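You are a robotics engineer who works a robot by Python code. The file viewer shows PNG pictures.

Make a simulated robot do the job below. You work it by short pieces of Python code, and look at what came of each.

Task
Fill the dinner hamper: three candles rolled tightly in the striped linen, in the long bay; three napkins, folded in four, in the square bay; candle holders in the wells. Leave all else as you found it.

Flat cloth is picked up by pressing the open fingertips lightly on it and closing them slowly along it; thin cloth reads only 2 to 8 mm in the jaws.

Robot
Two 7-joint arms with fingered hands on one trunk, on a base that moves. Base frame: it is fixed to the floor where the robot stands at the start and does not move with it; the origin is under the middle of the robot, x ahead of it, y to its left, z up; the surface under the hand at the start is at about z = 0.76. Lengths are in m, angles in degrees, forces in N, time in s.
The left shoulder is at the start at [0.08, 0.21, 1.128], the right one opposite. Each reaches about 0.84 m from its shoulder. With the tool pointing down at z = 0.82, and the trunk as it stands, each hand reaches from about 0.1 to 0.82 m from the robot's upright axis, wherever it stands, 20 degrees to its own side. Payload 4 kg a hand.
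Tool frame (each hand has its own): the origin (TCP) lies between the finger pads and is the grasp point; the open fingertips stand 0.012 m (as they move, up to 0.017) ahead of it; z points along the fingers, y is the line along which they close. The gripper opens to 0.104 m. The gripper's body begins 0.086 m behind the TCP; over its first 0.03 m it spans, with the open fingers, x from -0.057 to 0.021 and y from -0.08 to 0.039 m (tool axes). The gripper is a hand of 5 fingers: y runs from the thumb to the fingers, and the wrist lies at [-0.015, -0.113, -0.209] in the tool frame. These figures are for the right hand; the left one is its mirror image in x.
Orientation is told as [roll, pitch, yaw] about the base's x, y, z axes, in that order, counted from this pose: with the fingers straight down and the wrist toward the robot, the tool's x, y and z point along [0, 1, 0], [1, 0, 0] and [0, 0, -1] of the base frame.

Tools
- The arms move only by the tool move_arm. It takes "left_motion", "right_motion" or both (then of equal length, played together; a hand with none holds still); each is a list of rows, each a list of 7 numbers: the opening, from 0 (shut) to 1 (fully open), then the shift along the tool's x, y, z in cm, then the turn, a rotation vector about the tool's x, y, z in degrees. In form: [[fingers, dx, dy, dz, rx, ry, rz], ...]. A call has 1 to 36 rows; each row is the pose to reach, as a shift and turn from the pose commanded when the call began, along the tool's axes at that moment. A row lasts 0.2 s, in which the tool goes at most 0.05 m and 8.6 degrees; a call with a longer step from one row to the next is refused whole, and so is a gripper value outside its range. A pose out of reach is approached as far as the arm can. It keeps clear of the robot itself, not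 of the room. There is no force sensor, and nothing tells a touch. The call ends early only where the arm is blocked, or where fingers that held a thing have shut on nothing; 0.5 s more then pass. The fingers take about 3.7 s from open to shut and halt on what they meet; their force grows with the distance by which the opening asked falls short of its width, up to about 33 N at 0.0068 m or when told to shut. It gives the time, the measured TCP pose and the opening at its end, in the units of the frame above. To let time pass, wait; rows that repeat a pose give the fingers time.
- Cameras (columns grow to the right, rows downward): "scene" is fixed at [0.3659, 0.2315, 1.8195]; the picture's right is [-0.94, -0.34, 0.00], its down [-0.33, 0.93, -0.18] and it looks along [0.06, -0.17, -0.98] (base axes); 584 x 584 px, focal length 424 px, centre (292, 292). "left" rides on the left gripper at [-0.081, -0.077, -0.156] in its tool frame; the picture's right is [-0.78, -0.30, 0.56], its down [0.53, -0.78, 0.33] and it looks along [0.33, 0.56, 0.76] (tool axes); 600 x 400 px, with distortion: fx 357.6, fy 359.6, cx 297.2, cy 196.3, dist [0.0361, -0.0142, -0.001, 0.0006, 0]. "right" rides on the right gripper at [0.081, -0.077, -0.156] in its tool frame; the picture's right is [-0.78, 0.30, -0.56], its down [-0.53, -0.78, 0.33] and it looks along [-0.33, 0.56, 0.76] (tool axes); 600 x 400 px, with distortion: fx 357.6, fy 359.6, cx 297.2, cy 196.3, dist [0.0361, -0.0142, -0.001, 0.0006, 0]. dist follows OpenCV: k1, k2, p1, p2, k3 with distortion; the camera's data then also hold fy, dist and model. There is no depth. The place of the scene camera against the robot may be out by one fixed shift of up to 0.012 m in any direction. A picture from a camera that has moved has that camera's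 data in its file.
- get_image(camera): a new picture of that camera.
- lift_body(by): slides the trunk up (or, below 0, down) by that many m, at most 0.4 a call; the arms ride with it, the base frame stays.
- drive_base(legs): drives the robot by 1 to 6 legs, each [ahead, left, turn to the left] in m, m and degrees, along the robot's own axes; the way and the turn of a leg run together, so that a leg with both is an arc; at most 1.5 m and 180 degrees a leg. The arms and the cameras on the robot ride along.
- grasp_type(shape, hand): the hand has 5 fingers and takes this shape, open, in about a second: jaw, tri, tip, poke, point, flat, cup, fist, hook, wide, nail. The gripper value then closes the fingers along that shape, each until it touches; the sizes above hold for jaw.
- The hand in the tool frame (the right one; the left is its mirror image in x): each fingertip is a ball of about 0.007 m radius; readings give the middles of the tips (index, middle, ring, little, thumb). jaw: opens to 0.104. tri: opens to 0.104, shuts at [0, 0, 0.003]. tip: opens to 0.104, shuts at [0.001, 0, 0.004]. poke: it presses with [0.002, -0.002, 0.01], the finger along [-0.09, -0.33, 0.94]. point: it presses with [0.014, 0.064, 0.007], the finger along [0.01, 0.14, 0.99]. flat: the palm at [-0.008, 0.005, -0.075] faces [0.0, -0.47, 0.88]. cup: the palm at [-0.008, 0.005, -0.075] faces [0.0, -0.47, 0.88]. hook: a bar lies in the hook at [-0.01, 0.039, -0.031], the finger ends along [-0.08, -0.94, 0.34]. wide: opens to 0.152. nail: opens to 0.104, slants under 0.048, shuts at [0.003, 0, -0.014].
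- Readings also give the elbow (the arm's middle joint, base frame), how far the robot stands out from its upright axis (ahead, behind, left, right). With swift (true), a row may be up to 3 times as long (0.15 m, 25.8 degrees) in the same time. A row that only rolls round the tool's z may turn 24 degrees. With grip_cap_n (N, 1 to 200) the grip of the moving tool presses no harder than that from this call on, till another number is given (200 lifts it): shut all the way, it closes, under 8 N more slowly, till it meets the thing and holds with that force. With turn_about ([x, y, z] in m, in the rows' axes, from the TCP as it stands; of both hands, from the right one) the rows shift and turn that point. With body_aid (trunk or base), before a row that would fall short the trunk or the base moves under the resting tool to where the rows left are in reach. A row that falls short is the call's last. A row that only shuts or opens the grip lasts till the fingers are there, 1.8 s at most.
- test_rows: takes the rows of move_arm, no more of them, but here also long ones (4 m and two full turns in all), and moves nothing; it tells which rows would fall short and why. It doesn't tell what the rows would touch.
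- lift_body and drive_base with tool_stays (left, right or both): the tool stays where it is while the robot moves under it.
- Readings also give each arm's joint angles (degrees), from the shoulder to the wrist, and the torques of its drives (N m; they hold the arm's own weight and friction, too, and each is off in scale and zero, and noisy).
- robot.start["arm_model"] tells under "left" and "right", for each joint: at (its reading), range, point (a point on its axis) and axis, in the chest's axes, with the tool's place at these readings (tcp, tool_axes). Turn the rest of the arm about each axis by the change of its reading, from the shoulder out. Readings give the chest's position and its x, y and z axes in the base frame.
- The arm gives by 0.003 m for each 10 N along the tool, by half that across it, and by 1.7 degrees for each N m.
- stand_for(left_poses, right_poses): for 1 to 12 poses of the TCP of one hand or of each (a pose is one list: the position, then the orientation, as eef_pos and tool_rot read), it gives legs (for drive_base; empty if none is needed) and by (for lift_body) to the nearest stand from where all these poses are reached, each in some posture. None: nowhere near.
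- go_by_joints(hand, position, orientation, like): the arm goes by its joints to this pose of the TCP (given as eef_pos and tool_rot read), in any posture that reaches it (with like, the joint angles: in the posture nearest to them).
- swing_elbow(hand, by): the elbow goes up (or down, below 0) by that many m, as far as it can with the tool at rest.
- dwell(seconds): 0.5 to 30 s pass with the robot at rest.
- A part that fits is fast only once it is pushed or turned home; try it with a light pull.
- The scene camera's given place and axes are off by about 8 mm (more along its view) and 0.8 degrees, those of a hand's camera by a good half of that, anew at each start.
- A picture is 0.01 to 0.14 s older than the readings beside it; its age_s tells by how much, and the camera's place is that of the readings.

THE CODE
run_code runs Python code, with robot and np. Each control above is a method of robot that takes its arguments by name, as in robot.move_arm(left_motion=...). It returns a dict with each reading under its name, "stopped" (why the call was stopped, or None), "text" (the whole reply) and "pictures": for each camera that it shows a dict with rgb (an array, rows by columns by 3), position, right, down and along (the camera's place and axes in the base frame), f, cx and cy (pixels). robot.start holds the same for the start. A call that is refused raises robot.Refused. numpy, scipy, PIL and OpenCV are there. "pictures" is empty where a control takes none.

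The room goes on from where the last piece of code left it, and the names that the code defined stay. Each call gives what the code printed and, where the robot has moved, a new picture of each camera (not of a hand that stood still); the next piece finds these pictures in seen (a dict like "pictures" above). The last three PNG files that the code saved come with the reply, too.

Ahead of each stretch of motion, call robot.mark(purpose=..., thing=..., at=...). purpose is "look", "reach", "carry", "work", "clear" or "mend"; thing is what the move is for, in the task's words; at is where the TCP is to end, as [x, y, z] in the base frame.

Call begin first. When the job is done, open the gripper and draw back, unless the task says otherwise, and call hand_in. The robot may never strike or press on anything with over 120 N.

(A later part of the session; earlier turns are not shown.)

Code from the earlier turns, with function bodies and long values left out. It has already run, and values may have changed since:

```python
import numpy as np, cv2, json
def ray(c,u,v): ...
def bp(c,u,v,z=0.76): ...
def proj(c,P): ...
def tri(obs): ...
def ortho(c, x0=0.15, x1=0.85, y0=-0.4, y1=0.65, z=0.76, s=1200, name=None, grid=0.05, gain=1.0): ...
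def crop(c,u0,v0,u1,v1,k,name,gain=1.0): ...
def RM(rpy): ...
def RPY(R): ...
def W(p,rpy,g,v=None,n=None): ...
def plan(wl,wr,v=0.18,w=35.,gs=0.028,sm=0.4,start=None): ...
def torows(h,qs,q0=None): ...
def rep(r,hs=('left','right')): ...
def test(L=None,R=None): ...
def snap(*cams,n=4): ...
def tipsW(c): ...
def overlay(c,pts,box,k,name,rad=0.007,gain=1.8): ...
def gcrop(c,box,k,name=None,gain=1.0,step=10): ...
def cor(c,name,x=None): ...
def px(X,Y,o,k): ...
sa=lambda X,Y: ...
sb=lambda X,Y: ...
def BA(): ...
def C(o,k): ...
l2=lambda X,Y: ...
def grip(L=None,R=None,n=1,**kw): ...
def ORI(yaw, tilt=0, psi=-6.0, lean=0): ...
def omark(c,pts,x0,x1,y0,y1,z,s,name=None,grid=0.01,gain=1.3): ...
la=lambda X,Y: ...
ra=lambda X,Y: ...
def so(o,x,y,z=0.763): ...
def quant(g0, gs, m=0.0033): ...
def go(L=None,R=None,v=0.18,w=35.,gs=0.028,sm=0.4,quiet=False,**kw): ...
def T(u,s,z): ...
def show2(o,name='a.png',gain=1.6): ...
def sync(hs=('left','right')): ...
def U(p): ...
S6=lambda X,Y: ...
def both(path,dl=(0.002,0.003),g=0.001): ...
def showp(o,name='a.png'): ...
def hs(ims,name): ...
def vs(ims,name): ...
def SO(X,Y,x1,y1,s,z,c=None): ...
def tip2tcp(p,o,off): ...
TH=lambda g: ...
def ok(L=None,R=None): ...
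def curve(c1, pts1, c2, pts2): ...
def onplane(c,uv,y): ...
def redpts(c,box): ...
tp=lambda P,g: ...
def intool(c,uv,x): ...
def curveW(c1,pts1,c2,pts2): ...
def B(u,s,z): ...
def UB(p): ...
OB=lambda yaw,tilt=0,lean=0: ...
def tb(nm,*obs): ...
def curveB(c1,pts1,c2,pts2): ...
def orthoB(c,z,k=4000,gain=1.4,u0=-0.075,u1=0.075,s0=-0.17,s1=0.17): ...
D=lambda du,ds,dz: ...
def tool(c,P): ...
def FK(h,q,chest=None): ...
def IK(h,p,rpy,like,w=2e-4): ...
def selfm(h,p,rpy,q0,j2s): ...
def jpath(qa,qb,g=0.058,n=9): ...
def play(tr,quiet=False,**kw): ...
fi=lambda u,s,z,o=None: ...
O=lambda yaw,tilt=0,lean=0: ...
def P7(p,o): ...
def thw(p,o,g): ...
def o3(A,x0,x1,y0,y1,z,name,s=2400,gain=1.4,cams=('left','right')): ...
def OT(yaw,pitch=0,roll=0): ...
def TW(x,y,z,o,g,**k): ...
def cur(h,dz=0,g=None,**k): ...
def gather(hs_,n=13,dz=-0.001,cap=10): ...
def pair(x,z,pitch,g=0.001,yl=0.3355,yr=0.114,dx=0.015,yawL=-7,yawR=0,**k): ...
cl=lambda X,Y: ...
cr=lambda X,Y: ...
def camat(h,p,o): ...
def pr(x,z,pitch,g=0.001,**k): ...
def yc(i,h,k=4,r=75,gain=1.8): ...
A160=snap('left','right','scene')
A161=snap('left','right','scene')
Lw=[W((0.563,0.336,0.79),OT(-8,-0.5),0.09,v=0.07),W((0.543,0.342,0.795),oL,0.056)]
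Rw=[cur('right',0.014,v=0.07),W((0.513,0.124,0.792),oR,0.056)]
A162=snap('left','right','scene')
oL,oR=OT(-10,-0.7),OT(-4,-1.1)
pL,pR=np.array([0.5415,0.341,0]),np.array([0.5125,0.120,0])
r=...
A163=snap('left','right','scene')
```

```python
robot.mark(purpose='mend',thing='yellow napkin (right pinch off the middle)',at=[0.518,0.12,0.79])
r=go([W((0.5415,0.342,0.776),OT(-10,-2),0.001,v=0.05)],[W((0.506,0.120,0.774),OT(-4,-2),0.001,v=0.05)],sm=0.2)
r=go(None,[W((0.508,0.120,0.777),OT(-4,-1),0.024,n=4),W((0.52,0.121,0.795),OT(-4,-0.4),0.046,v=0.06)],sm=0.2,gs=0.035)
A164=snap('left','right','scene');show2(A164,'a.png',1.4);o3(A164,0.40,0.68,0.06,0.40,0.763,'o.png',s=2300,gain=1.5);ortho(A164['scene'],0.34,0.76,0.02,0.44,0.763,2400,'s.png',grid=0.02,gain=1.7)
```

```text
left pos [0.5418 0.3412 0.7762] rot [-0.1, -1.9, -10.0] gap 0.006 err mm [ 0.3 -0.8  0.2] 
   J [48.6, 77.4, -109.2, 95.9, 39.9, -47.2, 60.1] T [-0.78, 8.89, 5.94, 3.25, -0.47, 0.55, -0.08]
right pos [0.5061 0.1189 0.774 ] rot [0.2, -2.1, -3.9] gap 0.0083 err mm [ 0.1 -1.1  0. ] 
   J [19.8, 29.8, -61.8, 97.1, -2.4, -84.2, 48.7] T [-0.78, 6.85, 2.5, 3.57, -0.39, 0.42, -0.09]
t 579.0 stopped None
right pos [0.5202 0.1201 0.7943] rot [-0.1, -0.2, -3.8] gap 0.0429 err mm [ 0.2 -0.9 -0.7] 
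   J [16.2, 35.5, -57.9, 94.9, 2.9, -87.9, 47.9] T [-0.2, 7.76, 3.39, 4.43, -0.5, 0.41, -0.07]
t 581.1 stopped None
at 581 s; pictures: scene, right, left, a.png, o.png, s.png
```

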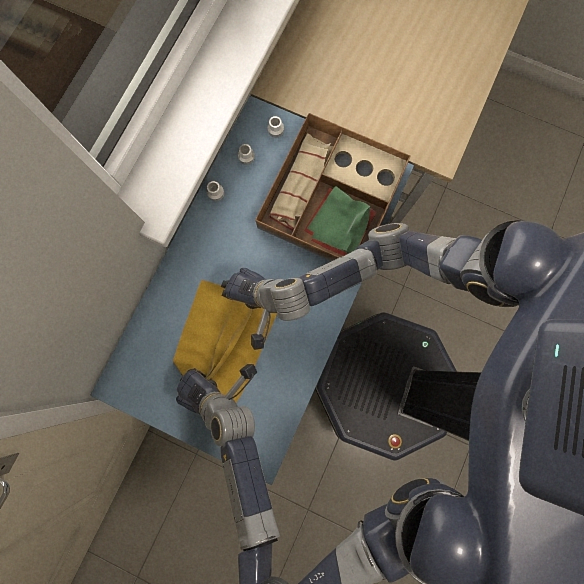

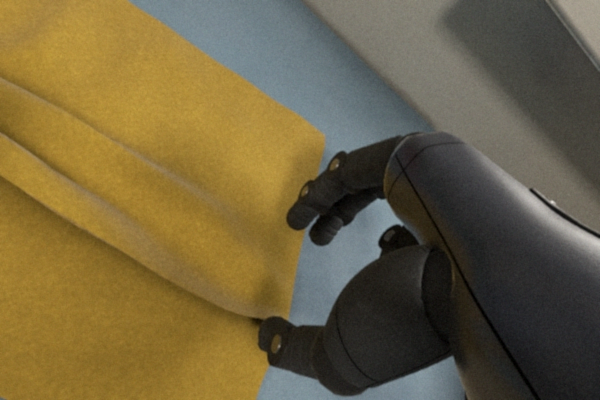

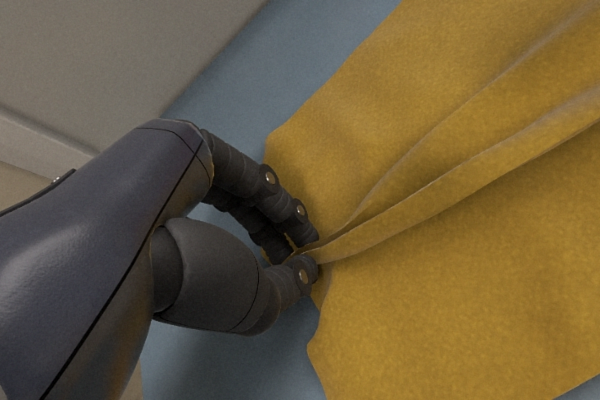

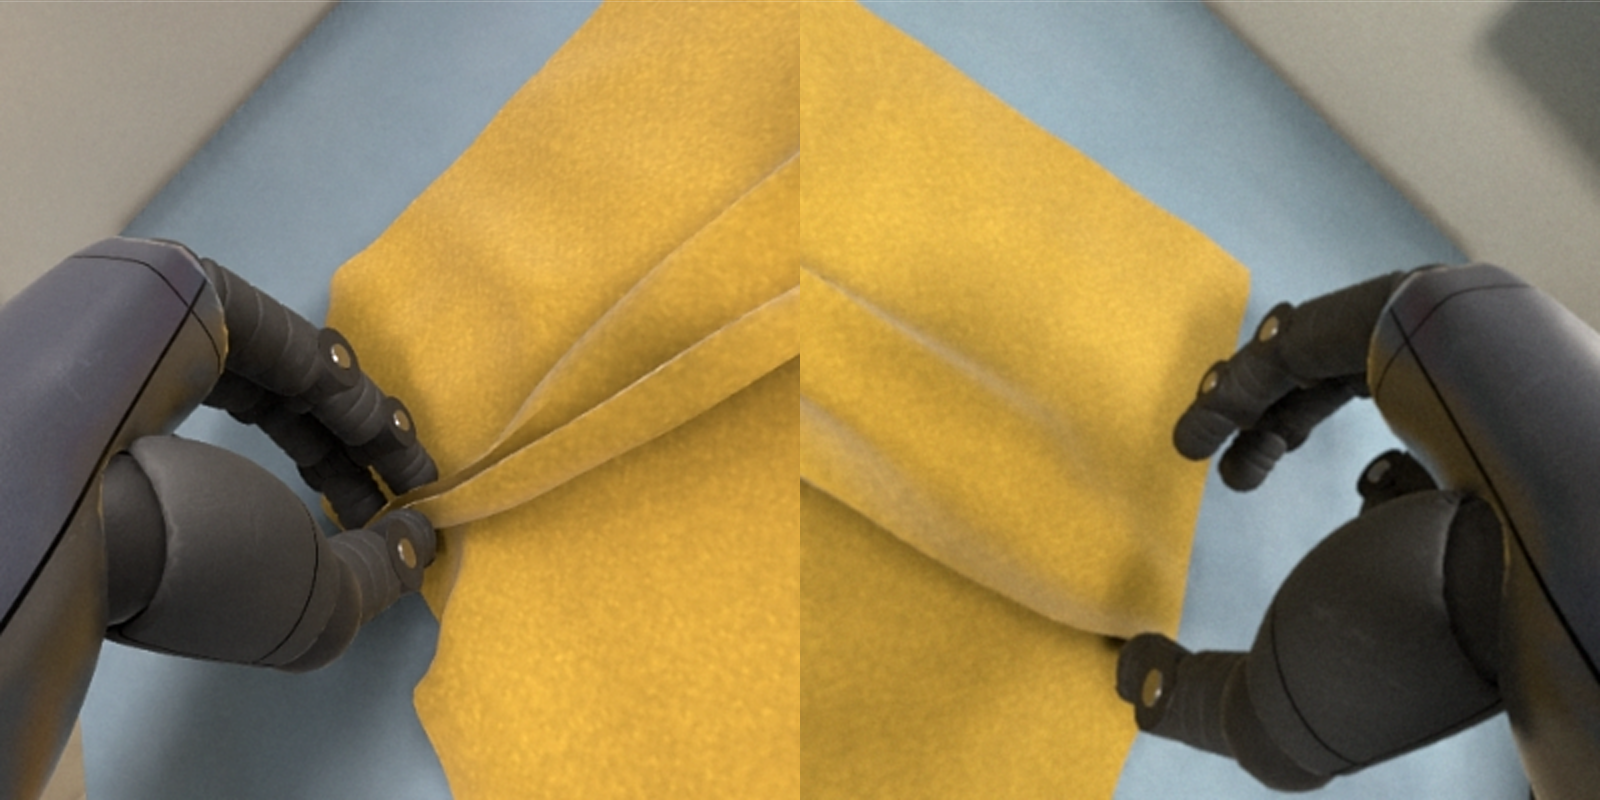

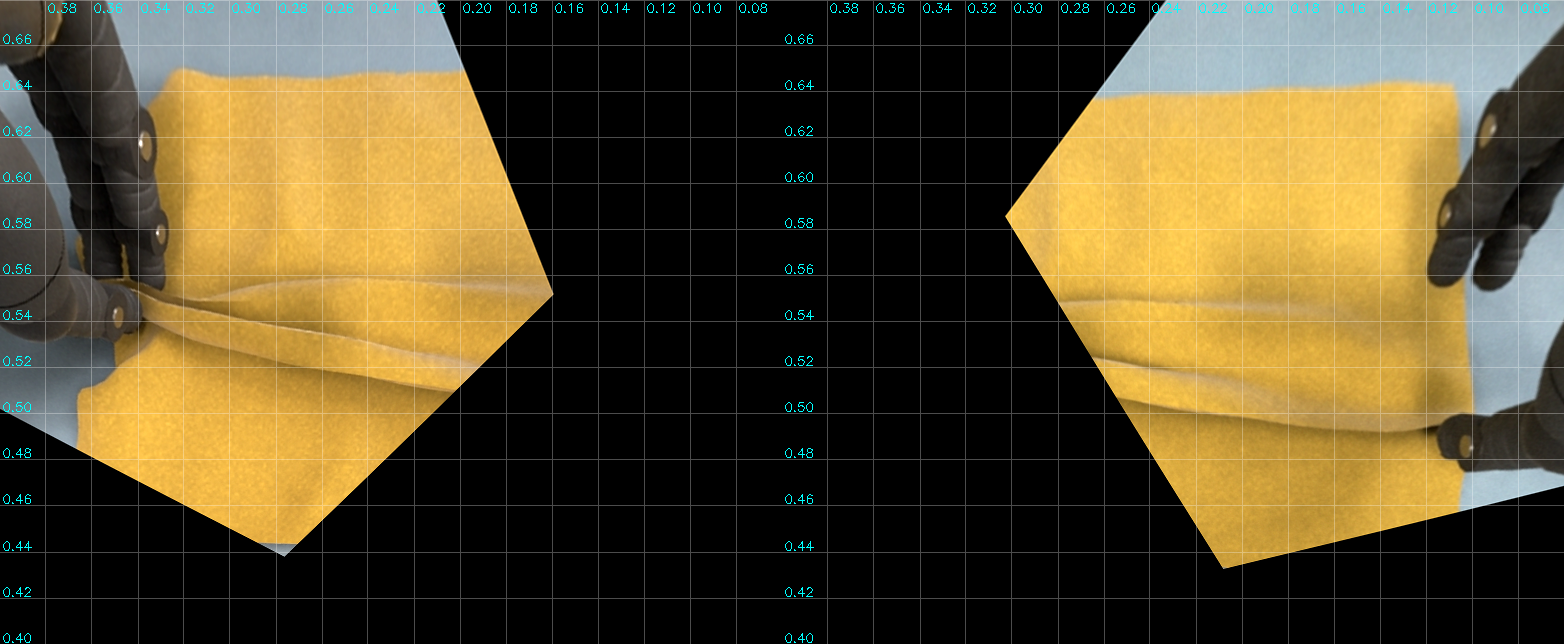

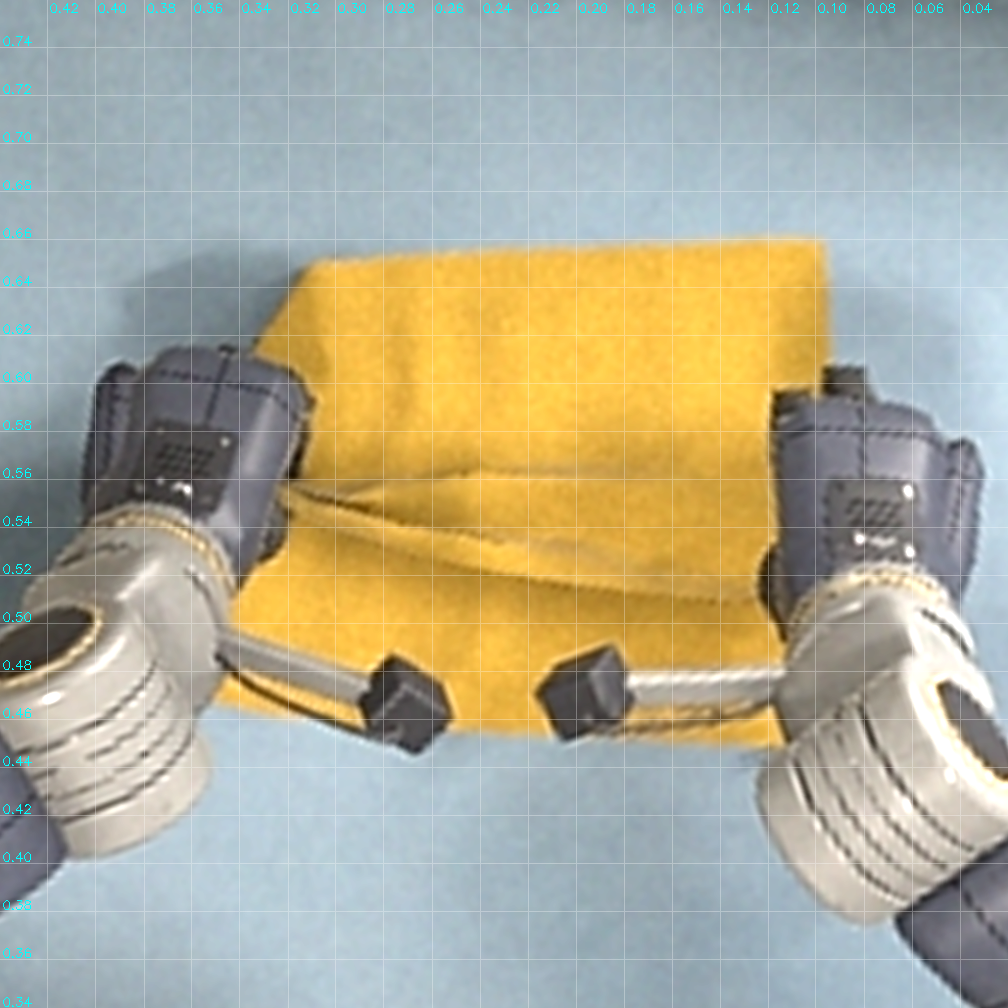

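```python
oR=OT(-2,-0.7)
r=go(None,[W((0.514,0.126,0.785),oR,0.047,v=0.07),W((0.514,0.126,0.7703),oR,0.047,v=0.04)],sm=0.2)
r=go(None,[W((0.490,0.131,0.7703),OT(-4,-0.7),0.098,n=11)],sm=0.2,grip_cap_n=25)
r=go(None,[W((0.492,0.131,0.787),OT(-4,-0.6),0.094,v=0.07),W((0.517,0.131,0.792),OT(-4,-0.4),0.046)],sm=0.2,gs=0.04)
A165=snap('left','right','scene');show2(A165,'a.png',1.4);o3(A165,0.40,0.68,0.06,0.40,0.763,'o.png',s=2300,gain=1.5);ortho(A165['scene'],0.34,0.76,0.02,0.44,0.763,2400,'s.png',grid=0.02,gain=1.7)
```

```text
right pos [0.5142 0.1252 0.7721] rot [0.1, -0.9, -2.1] gap 0.0458 err mm [ 0.2 -0.8  1.8] 
   J [17.6, 31.8, -59.9, 94.2, 0.4, -83.4, 47.2] T [-0.76, 5.59, 2.0, 2.31, -0.29, 0.32, -0.11]
t 582.2 stopped None
right pos [0.4905 0.1298 0.77  ] rot [0.0, -0.7, -3.7] gap 0.0936 err mm [ 0.5 -1.2 -0.3] 
   J [17.6, 28.4, -61.3, 98.0, -3.4, -86.4, 49.5] T [-0.62, 6.2, 2.92, 4.14, -0.47, 0.26, 0.0]
t 585.1 stopped None
right pos [0.5171 0.1299 0.7919] rot [-0.1, -0.5, -4.1] gap 0.0452 err mm [ 0.1 -1.1 -0.1] 
   J [14.5, 35.3, -58.1, 94.5, 1.7, -88.1, 49.8] T [-0.73, 6.79, 2.94, 4.41, -0.6, 0.5, -0.07]
t 587.4 stopped None
at 587 s; pictures: scene, right, a.png, o.png, s.png
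```

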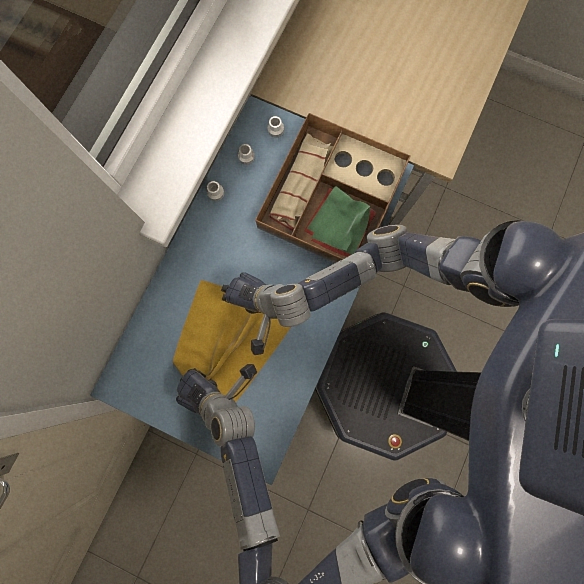

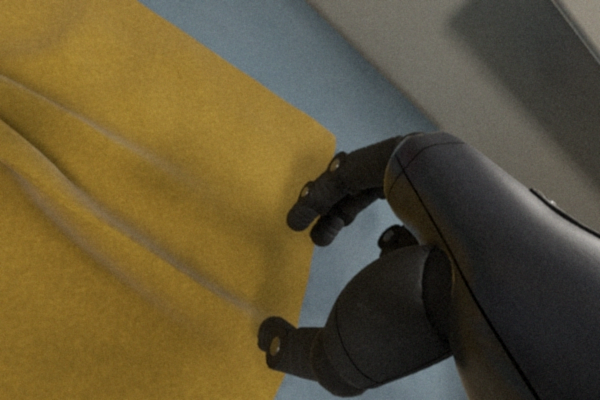

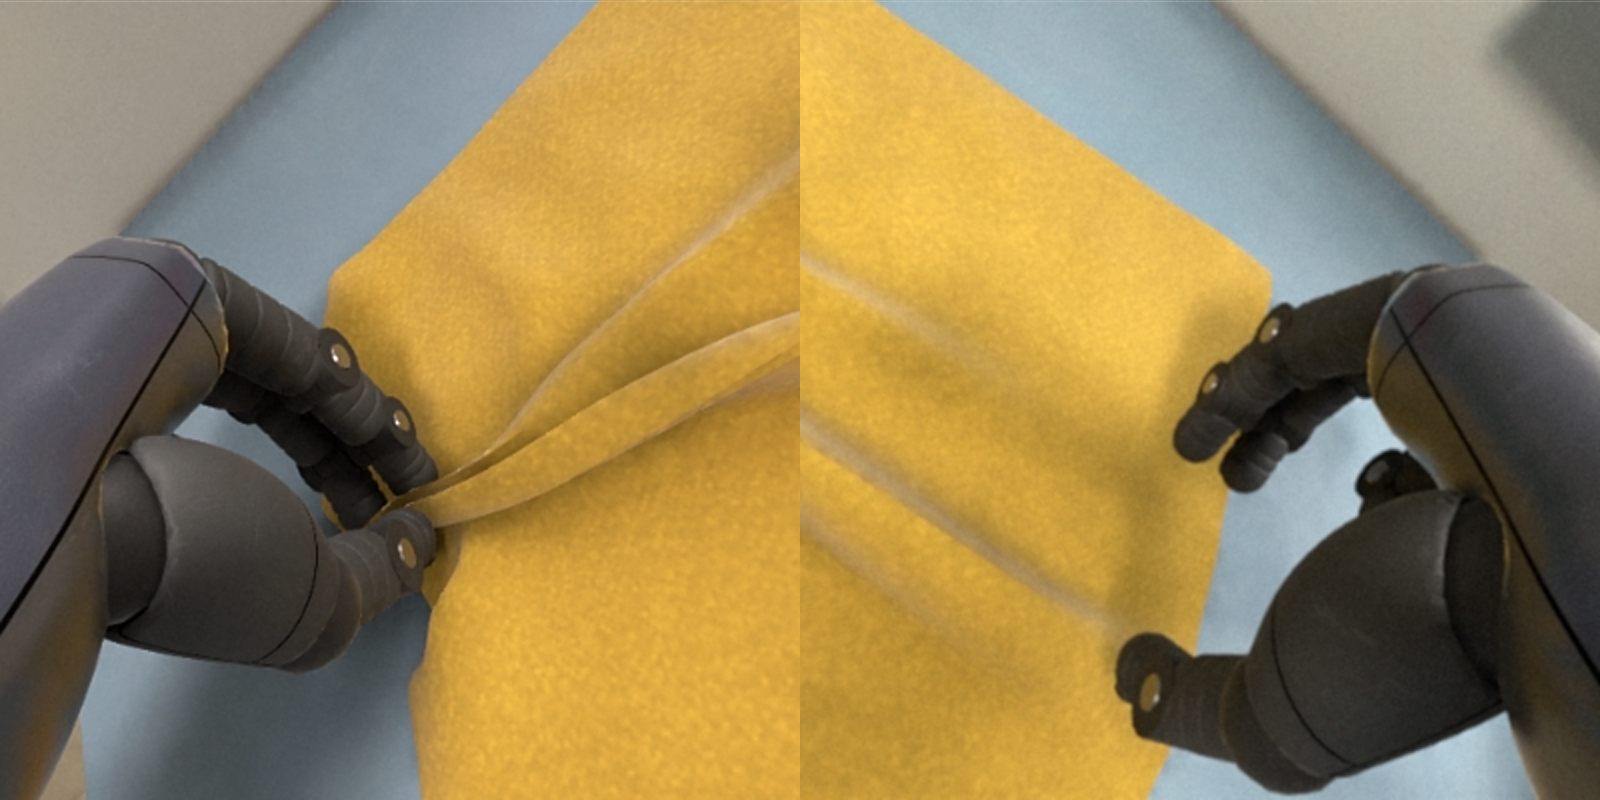

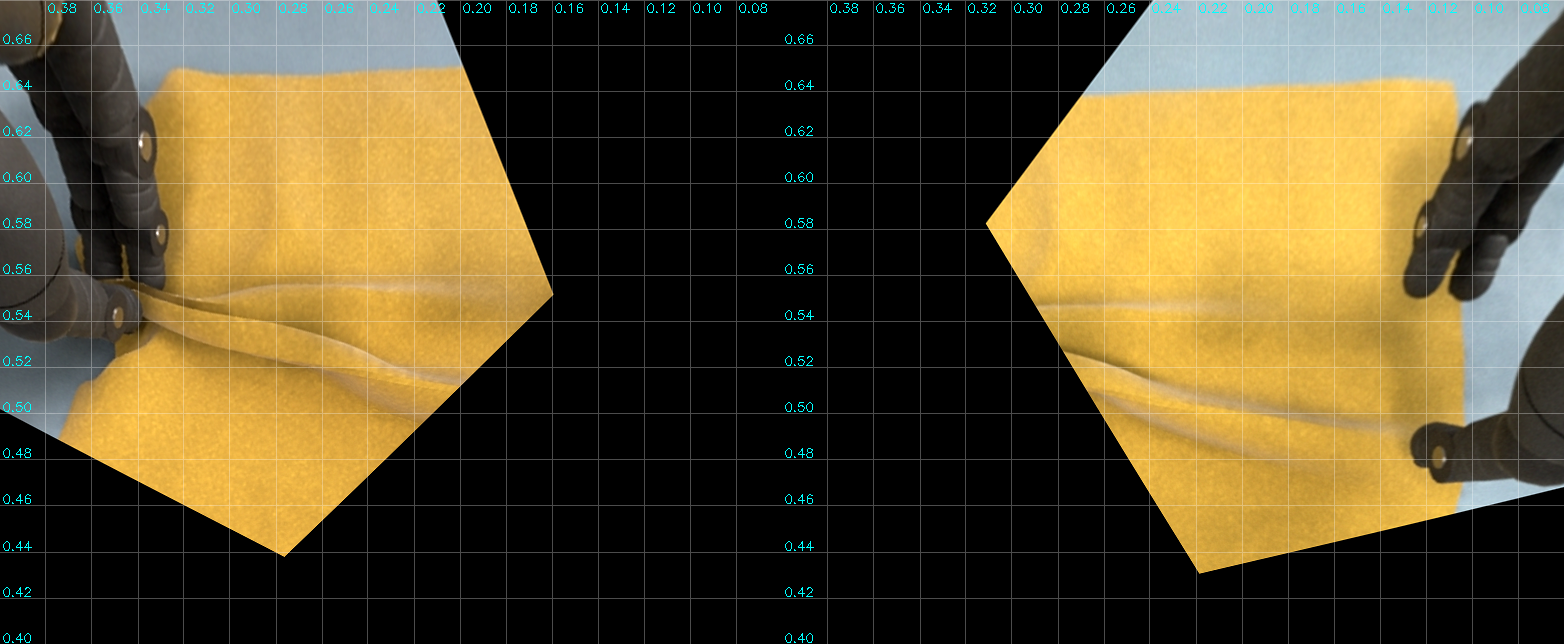

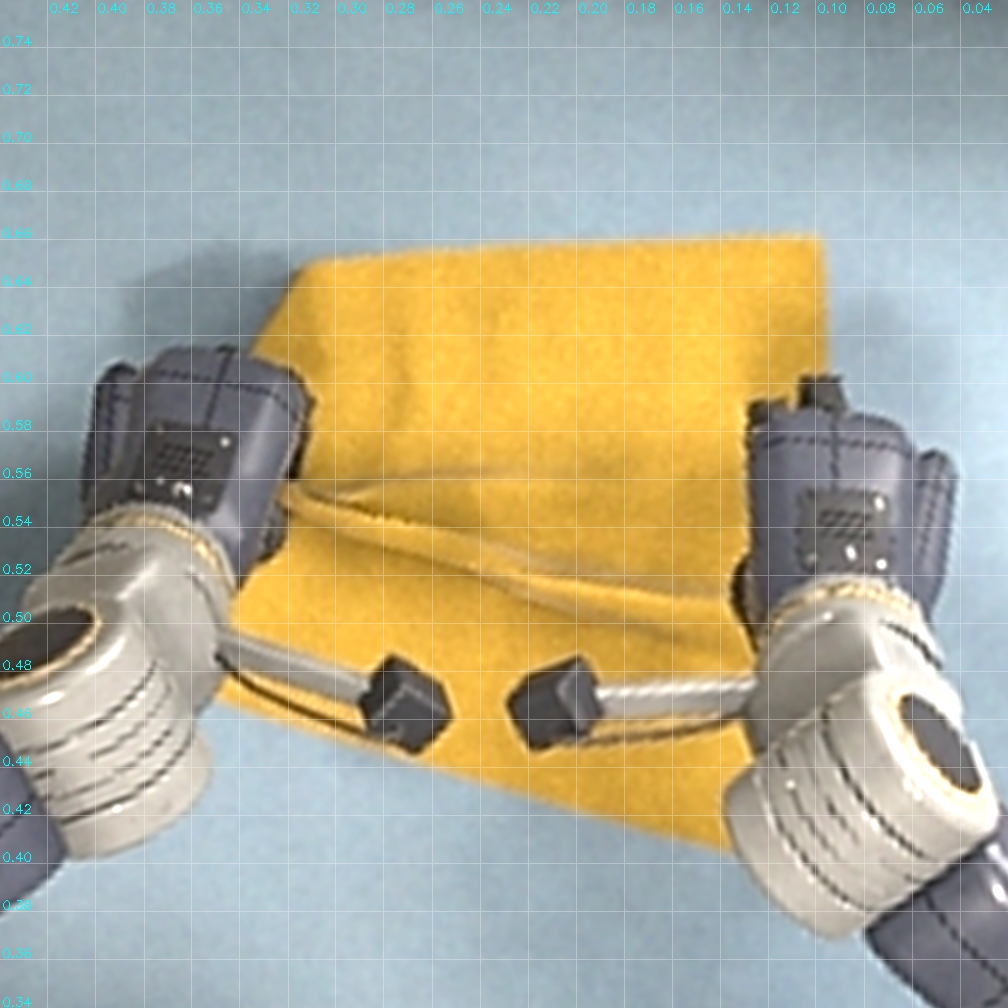

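```python
oR=OT(-3,-0.5);pR=np.array([0.520,0.1265,0])
robot.mark(purpose='work',thing='yellow napkin (first fold)',at=[0.52,0.1265,0.80])
r=go(None,[W(pR+[0,0,0.7696],oR,0.0425,v=0.045)],sm=0.2)
r=go(None,[W(pR+[0,0,0.7690],oR,0.02,n=6)],sm=0.0001,grip_cap_n=12)
print(tipsW(snap('right',n=1)['right'])[[0,1,4]])
A166=snap('left','right','scene');show2(A166,'a.png',1.4);ortho(A166['scene'],0.34,0.76,0.02,0.44,0.763,2400,'s.png',grid=0.02,gain=1.7)
```

```text
right pos [0.5194 0.1255 0.7718] rot [0.0, -0.4, -3.0] gap 0.0419 err mm [-0.6 -1.   2.2] 
   J [16.4, 32.9, -59.0, 92.7, 0.9, -83.7, 48.1] T [-0.5, 6.39, 2.68, 2.4, -0.43, 0.07, -0.16]
t 588.5 stopped None
right pos [0.5199 0.1258 0.7699] rot [-0.1, -0.5, -3.1] gap 0.0156 err mm [-0.1 -0.7  0.9] 
   J [16.3, 32.8, -59.1, 92.5, 0.7, -83.5, 48.2] T [-0.74, 6.19, 2.55, 3.36, -0.47, 0.27, -0.05]
t 591.4 stopped None
[[0.5316 0.1331 0.768 ]
 [0.5304 0.1164 0.7678]
 [0.5109 0.1263 0.7691]]
at 591 s; pictures: scene, right, a.png, s.png
```

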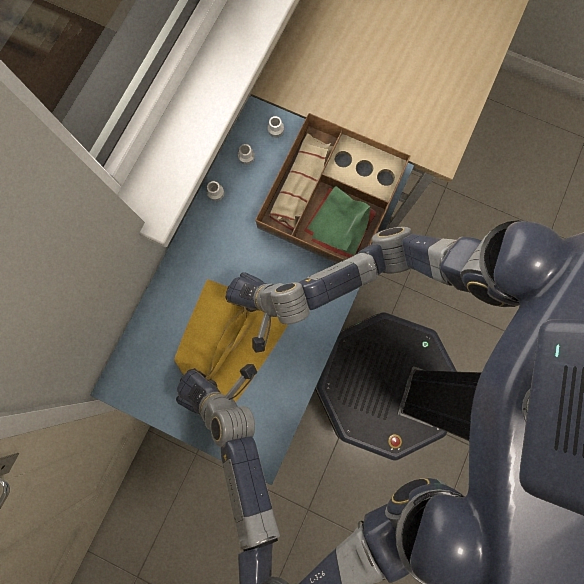

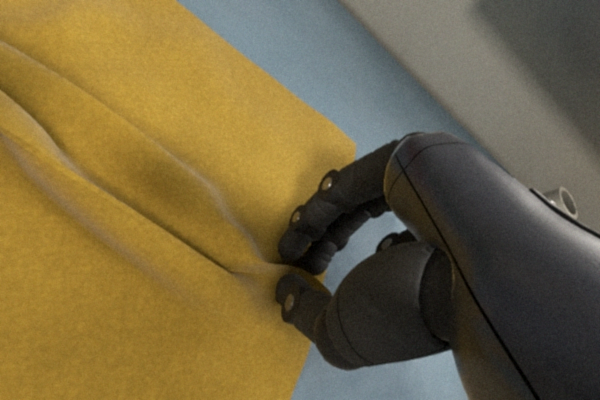

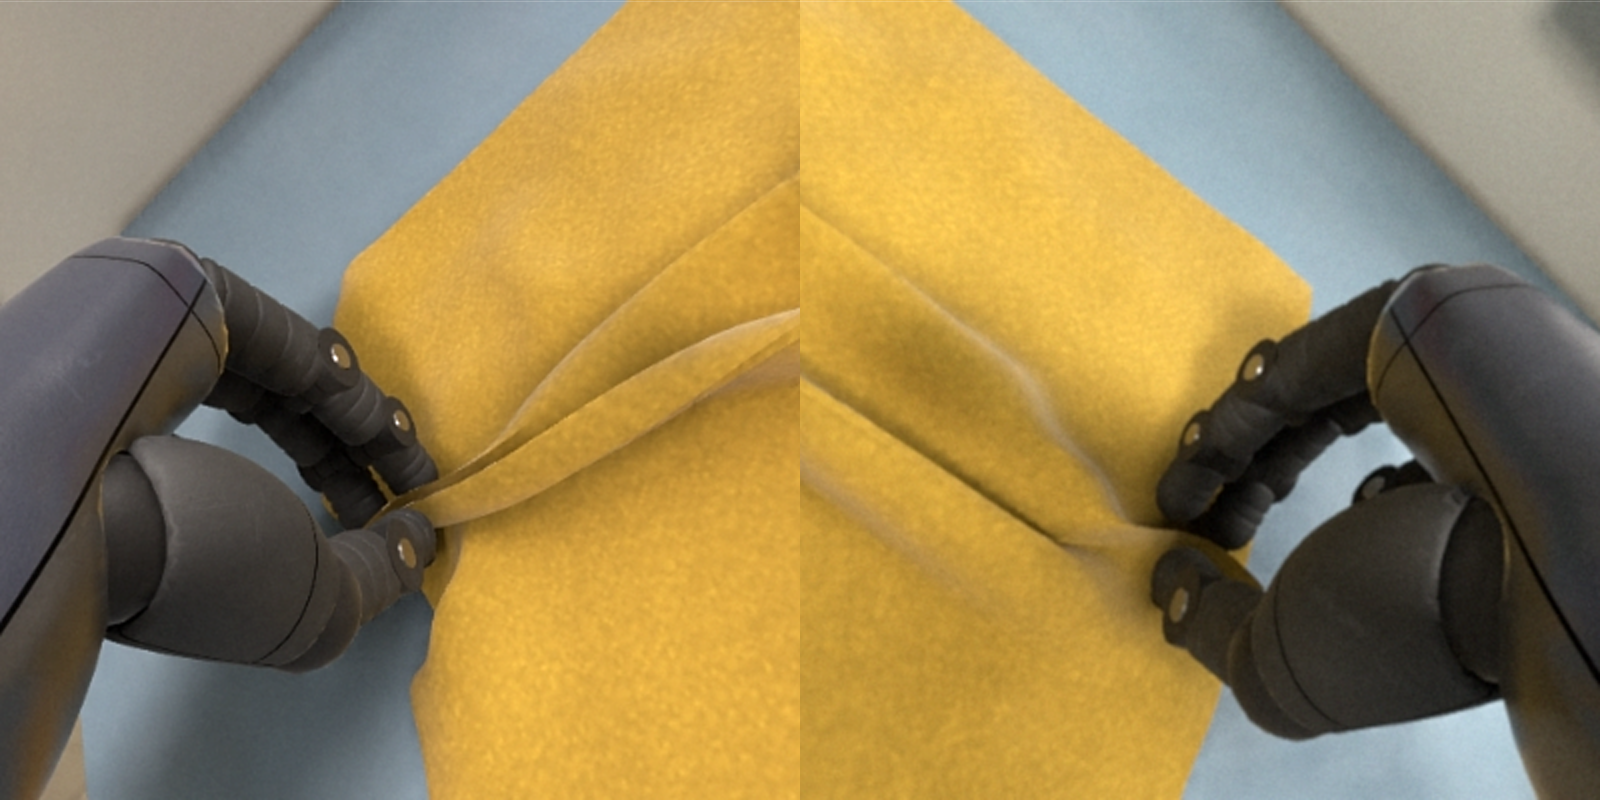

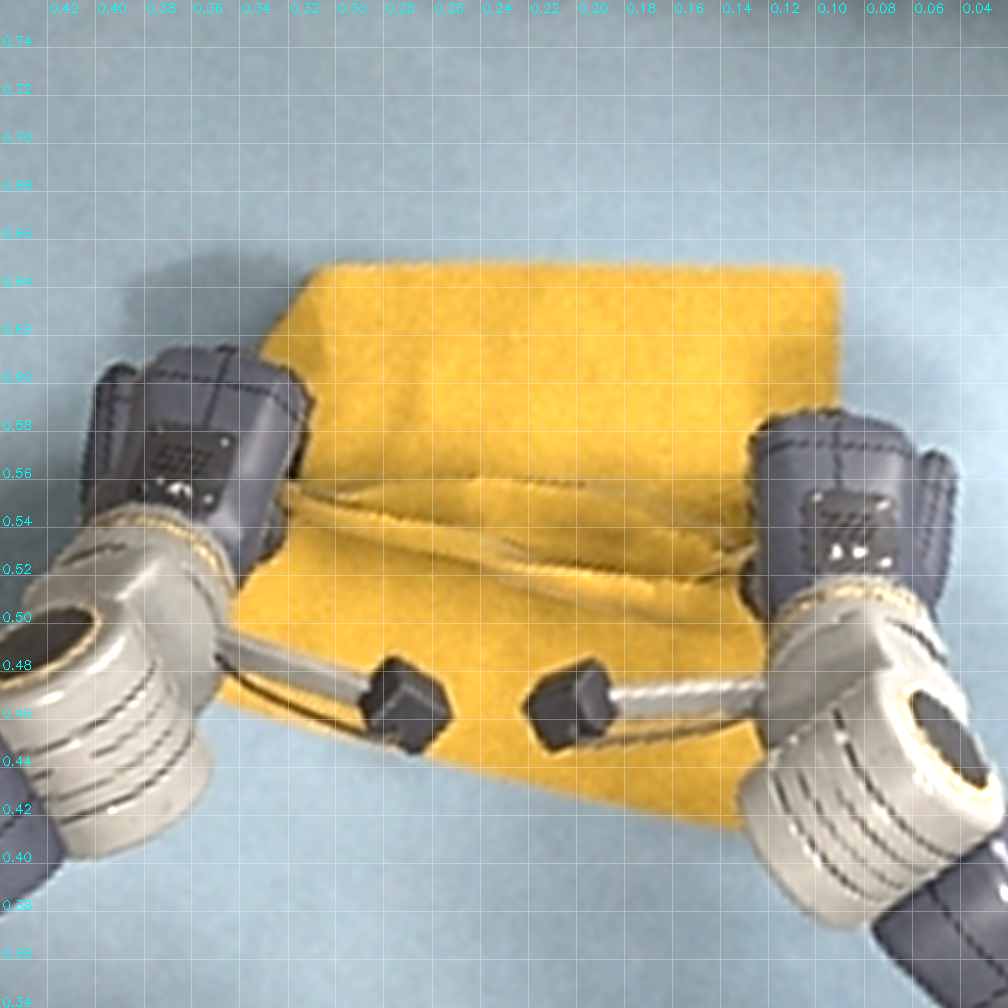

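```python
r=go(None,[W(pR+[0,0,0.7702],oR,0.001,n=5)],sm=0.0001,grip_cap_n=10)
print(r['right_fingertips'])
def pr(x,z,pitch,g=0.001,dy=0,**k): return pair(x,z,pitch,g,yl=0.3425+dy,yr=0.1245+dy,dx=0.018,yawL=-9,yawR=-2,**k)
if r['right_finger_gap']>0.002:
    seq=[pr(0.515,0.80,-3,v=0.06),pr(0.49,0.85,-6,dy=-0.015,v=0.07)]
    r=go([a for a,b in seq],[b for a,b in seq],sm=0.4)
A167=snap('left','right','scene');show2(A167,'a.png',1.4);ortho(A167['scene'],0.34,0.76,0.02,0.44,0.763,2400,'s.png',grid=0.02,gain=1.7)
```

```text
right pos [0.5199 0.1261 0.7706] rot [0.0, -0.5, -3.1] gap 0.0062 err mm [-0.1 -0.4  0.4] 
   J [16.2, 32.9, -59.0, 92.5, 0.7, -83.6, 48.2] T [-0.69, 6.59, 2.62, 3.64, -0.42, 0.17, -0.07]
t 593.1 stopped None
[[0.0075, 0.008, 0.0034], [-0.0084, 0.0074, 0.0028], [-0.0254, -0.0045, -0.0668], [-0.0371, -0.0055, -0.0719], [0.0006, -0.0062, 0.0006]]
left pos [0.5082 0.3268 0.8506] rot [0.2, -5.7, -9.1] gap 0.006 err mm [ 0.2 -0.7  0.6] 
   J [52.2, 83.3, -103.0, 111.1, 39.7, -57.5, 66.4] T [-0.97, 8.68, 5.9, 2.37, -0.55, 0.37, -0.13]
right pos [0.4903 0.1089 0.8496] rot [0.2, -5.9, -2.2] gap 0.0036 err mm [ 0.3 -0.6 -0.4] 
   J [20.0, 33.9, -59.4, 109.2, -0.3, -94.8, 45.5] T [-0.48, 7.19, 3.13, 3.2, -0.59, 0.51, -0.02]
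t 595.3 stopped None
at 595 s; pictures: scene, right, left, a.png, s.png
```

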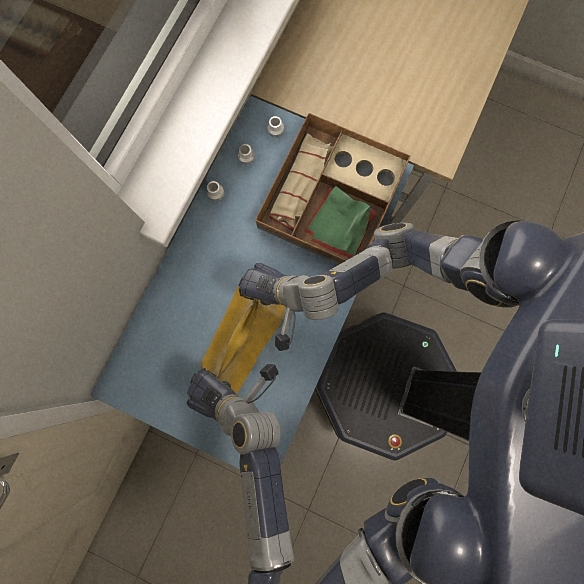

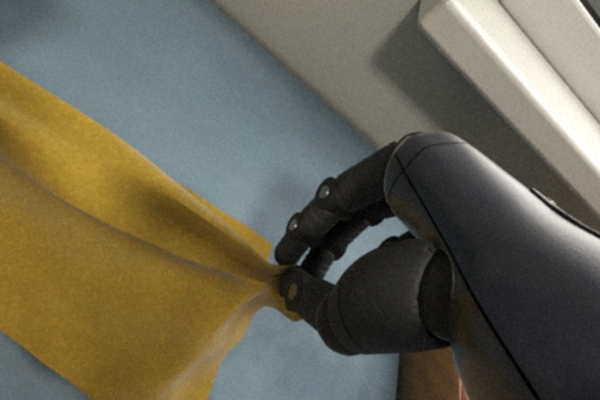

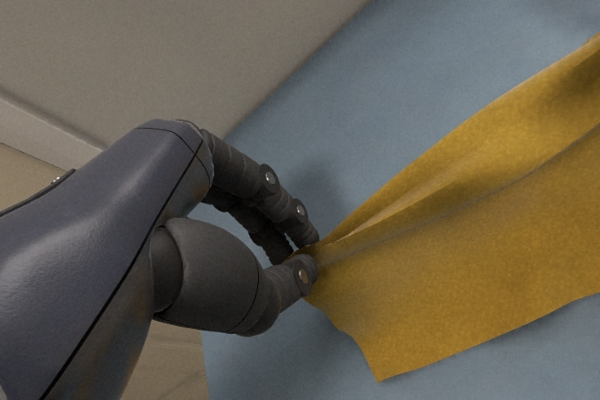

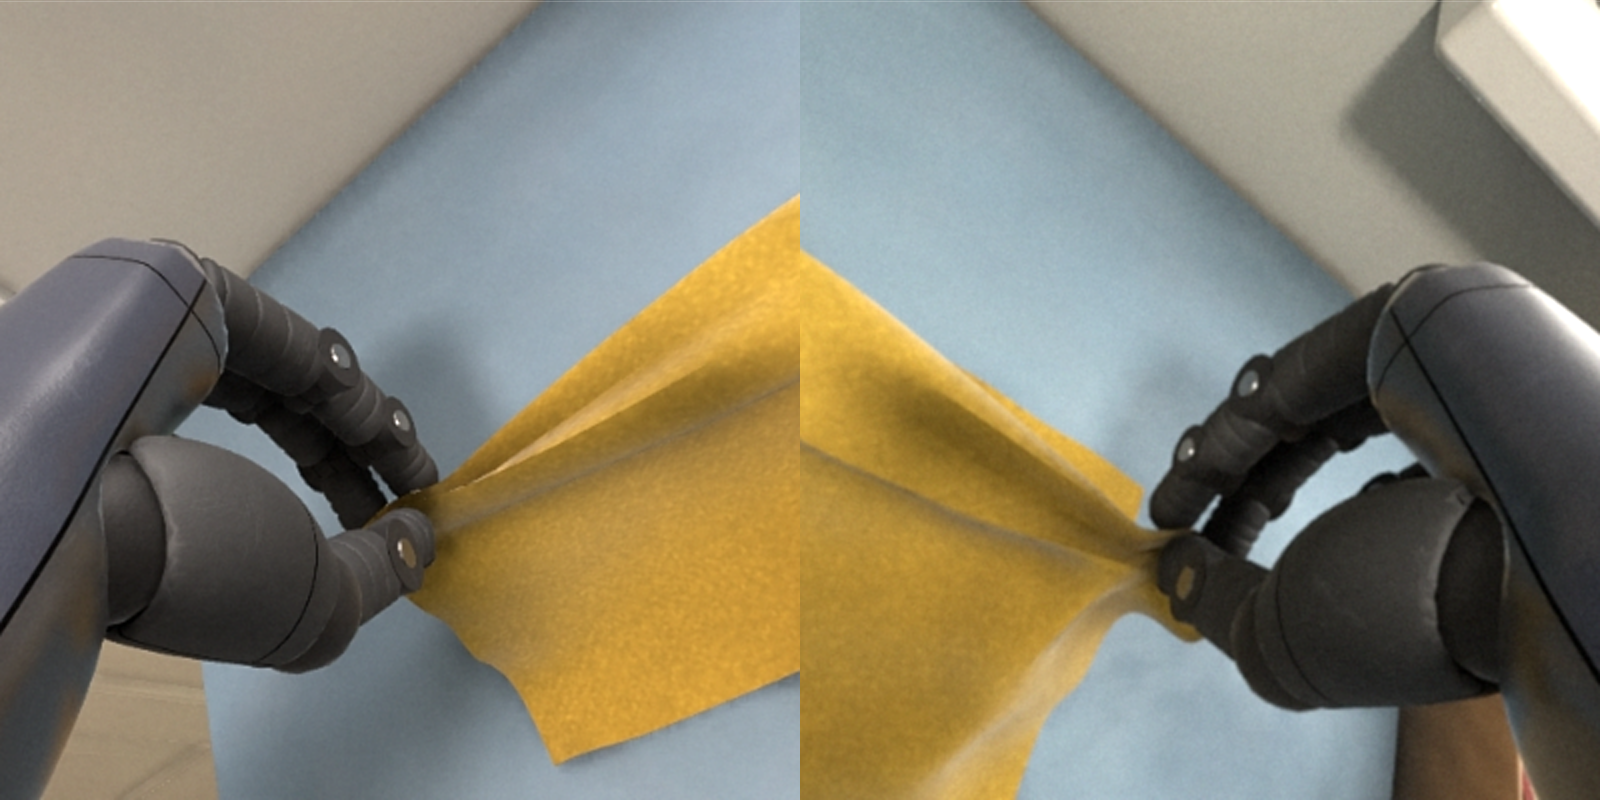

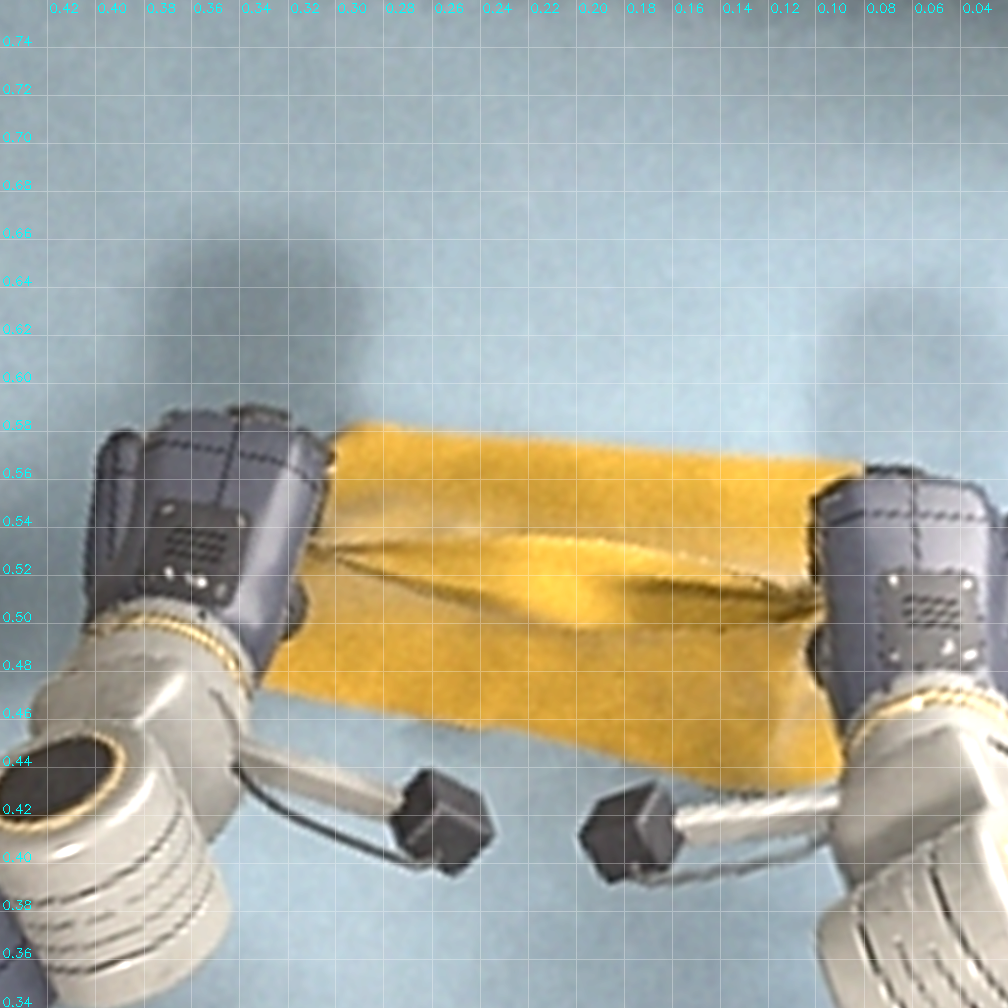

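```python
seq=[pr(0.50,0.90,-8,dy=-0.005,v=0.07),pr(0.565,0.922,-10,dy=0.02,v=0.09)]
r=go([a for a,b in seq],[b for a,b in seq],sm=0.6)
A168=snap('left','right','scene');show2(A168,'a.png',1.5);gcrop(A168['scene'],(140,260,280,430),6,'s.png',2.2,10)
```

```text
left pos [0.583  0.3617 0.9224] rot [0.2, -10.0, -9.2] gap 0.006 err mm [ 0.  -0.8  0.4] 
   J [52.4, 92.5, -94.8, 99.6, 55.7, -50.6, 52.5] T [-0.32, 9.39, 5.99, 1.71, -0.67, 0.57, -0.02]
right pos [0.565  0.1443 0.9216] rot [-0.1, -9.9, -2.1] gap 0.0036 err mm [ 0.  -0.2 -0.4] 
   J [7.2, 52.4, -50.2, 95.0, 6.6, -95.6, 47.5] T [-0.49, 8.88, 3.26, 2.93, -0.82, 0.63, 0.0]
t 598.0 stopped None
at 598 s; pictures: scene, right, left, a.png, s.png
```

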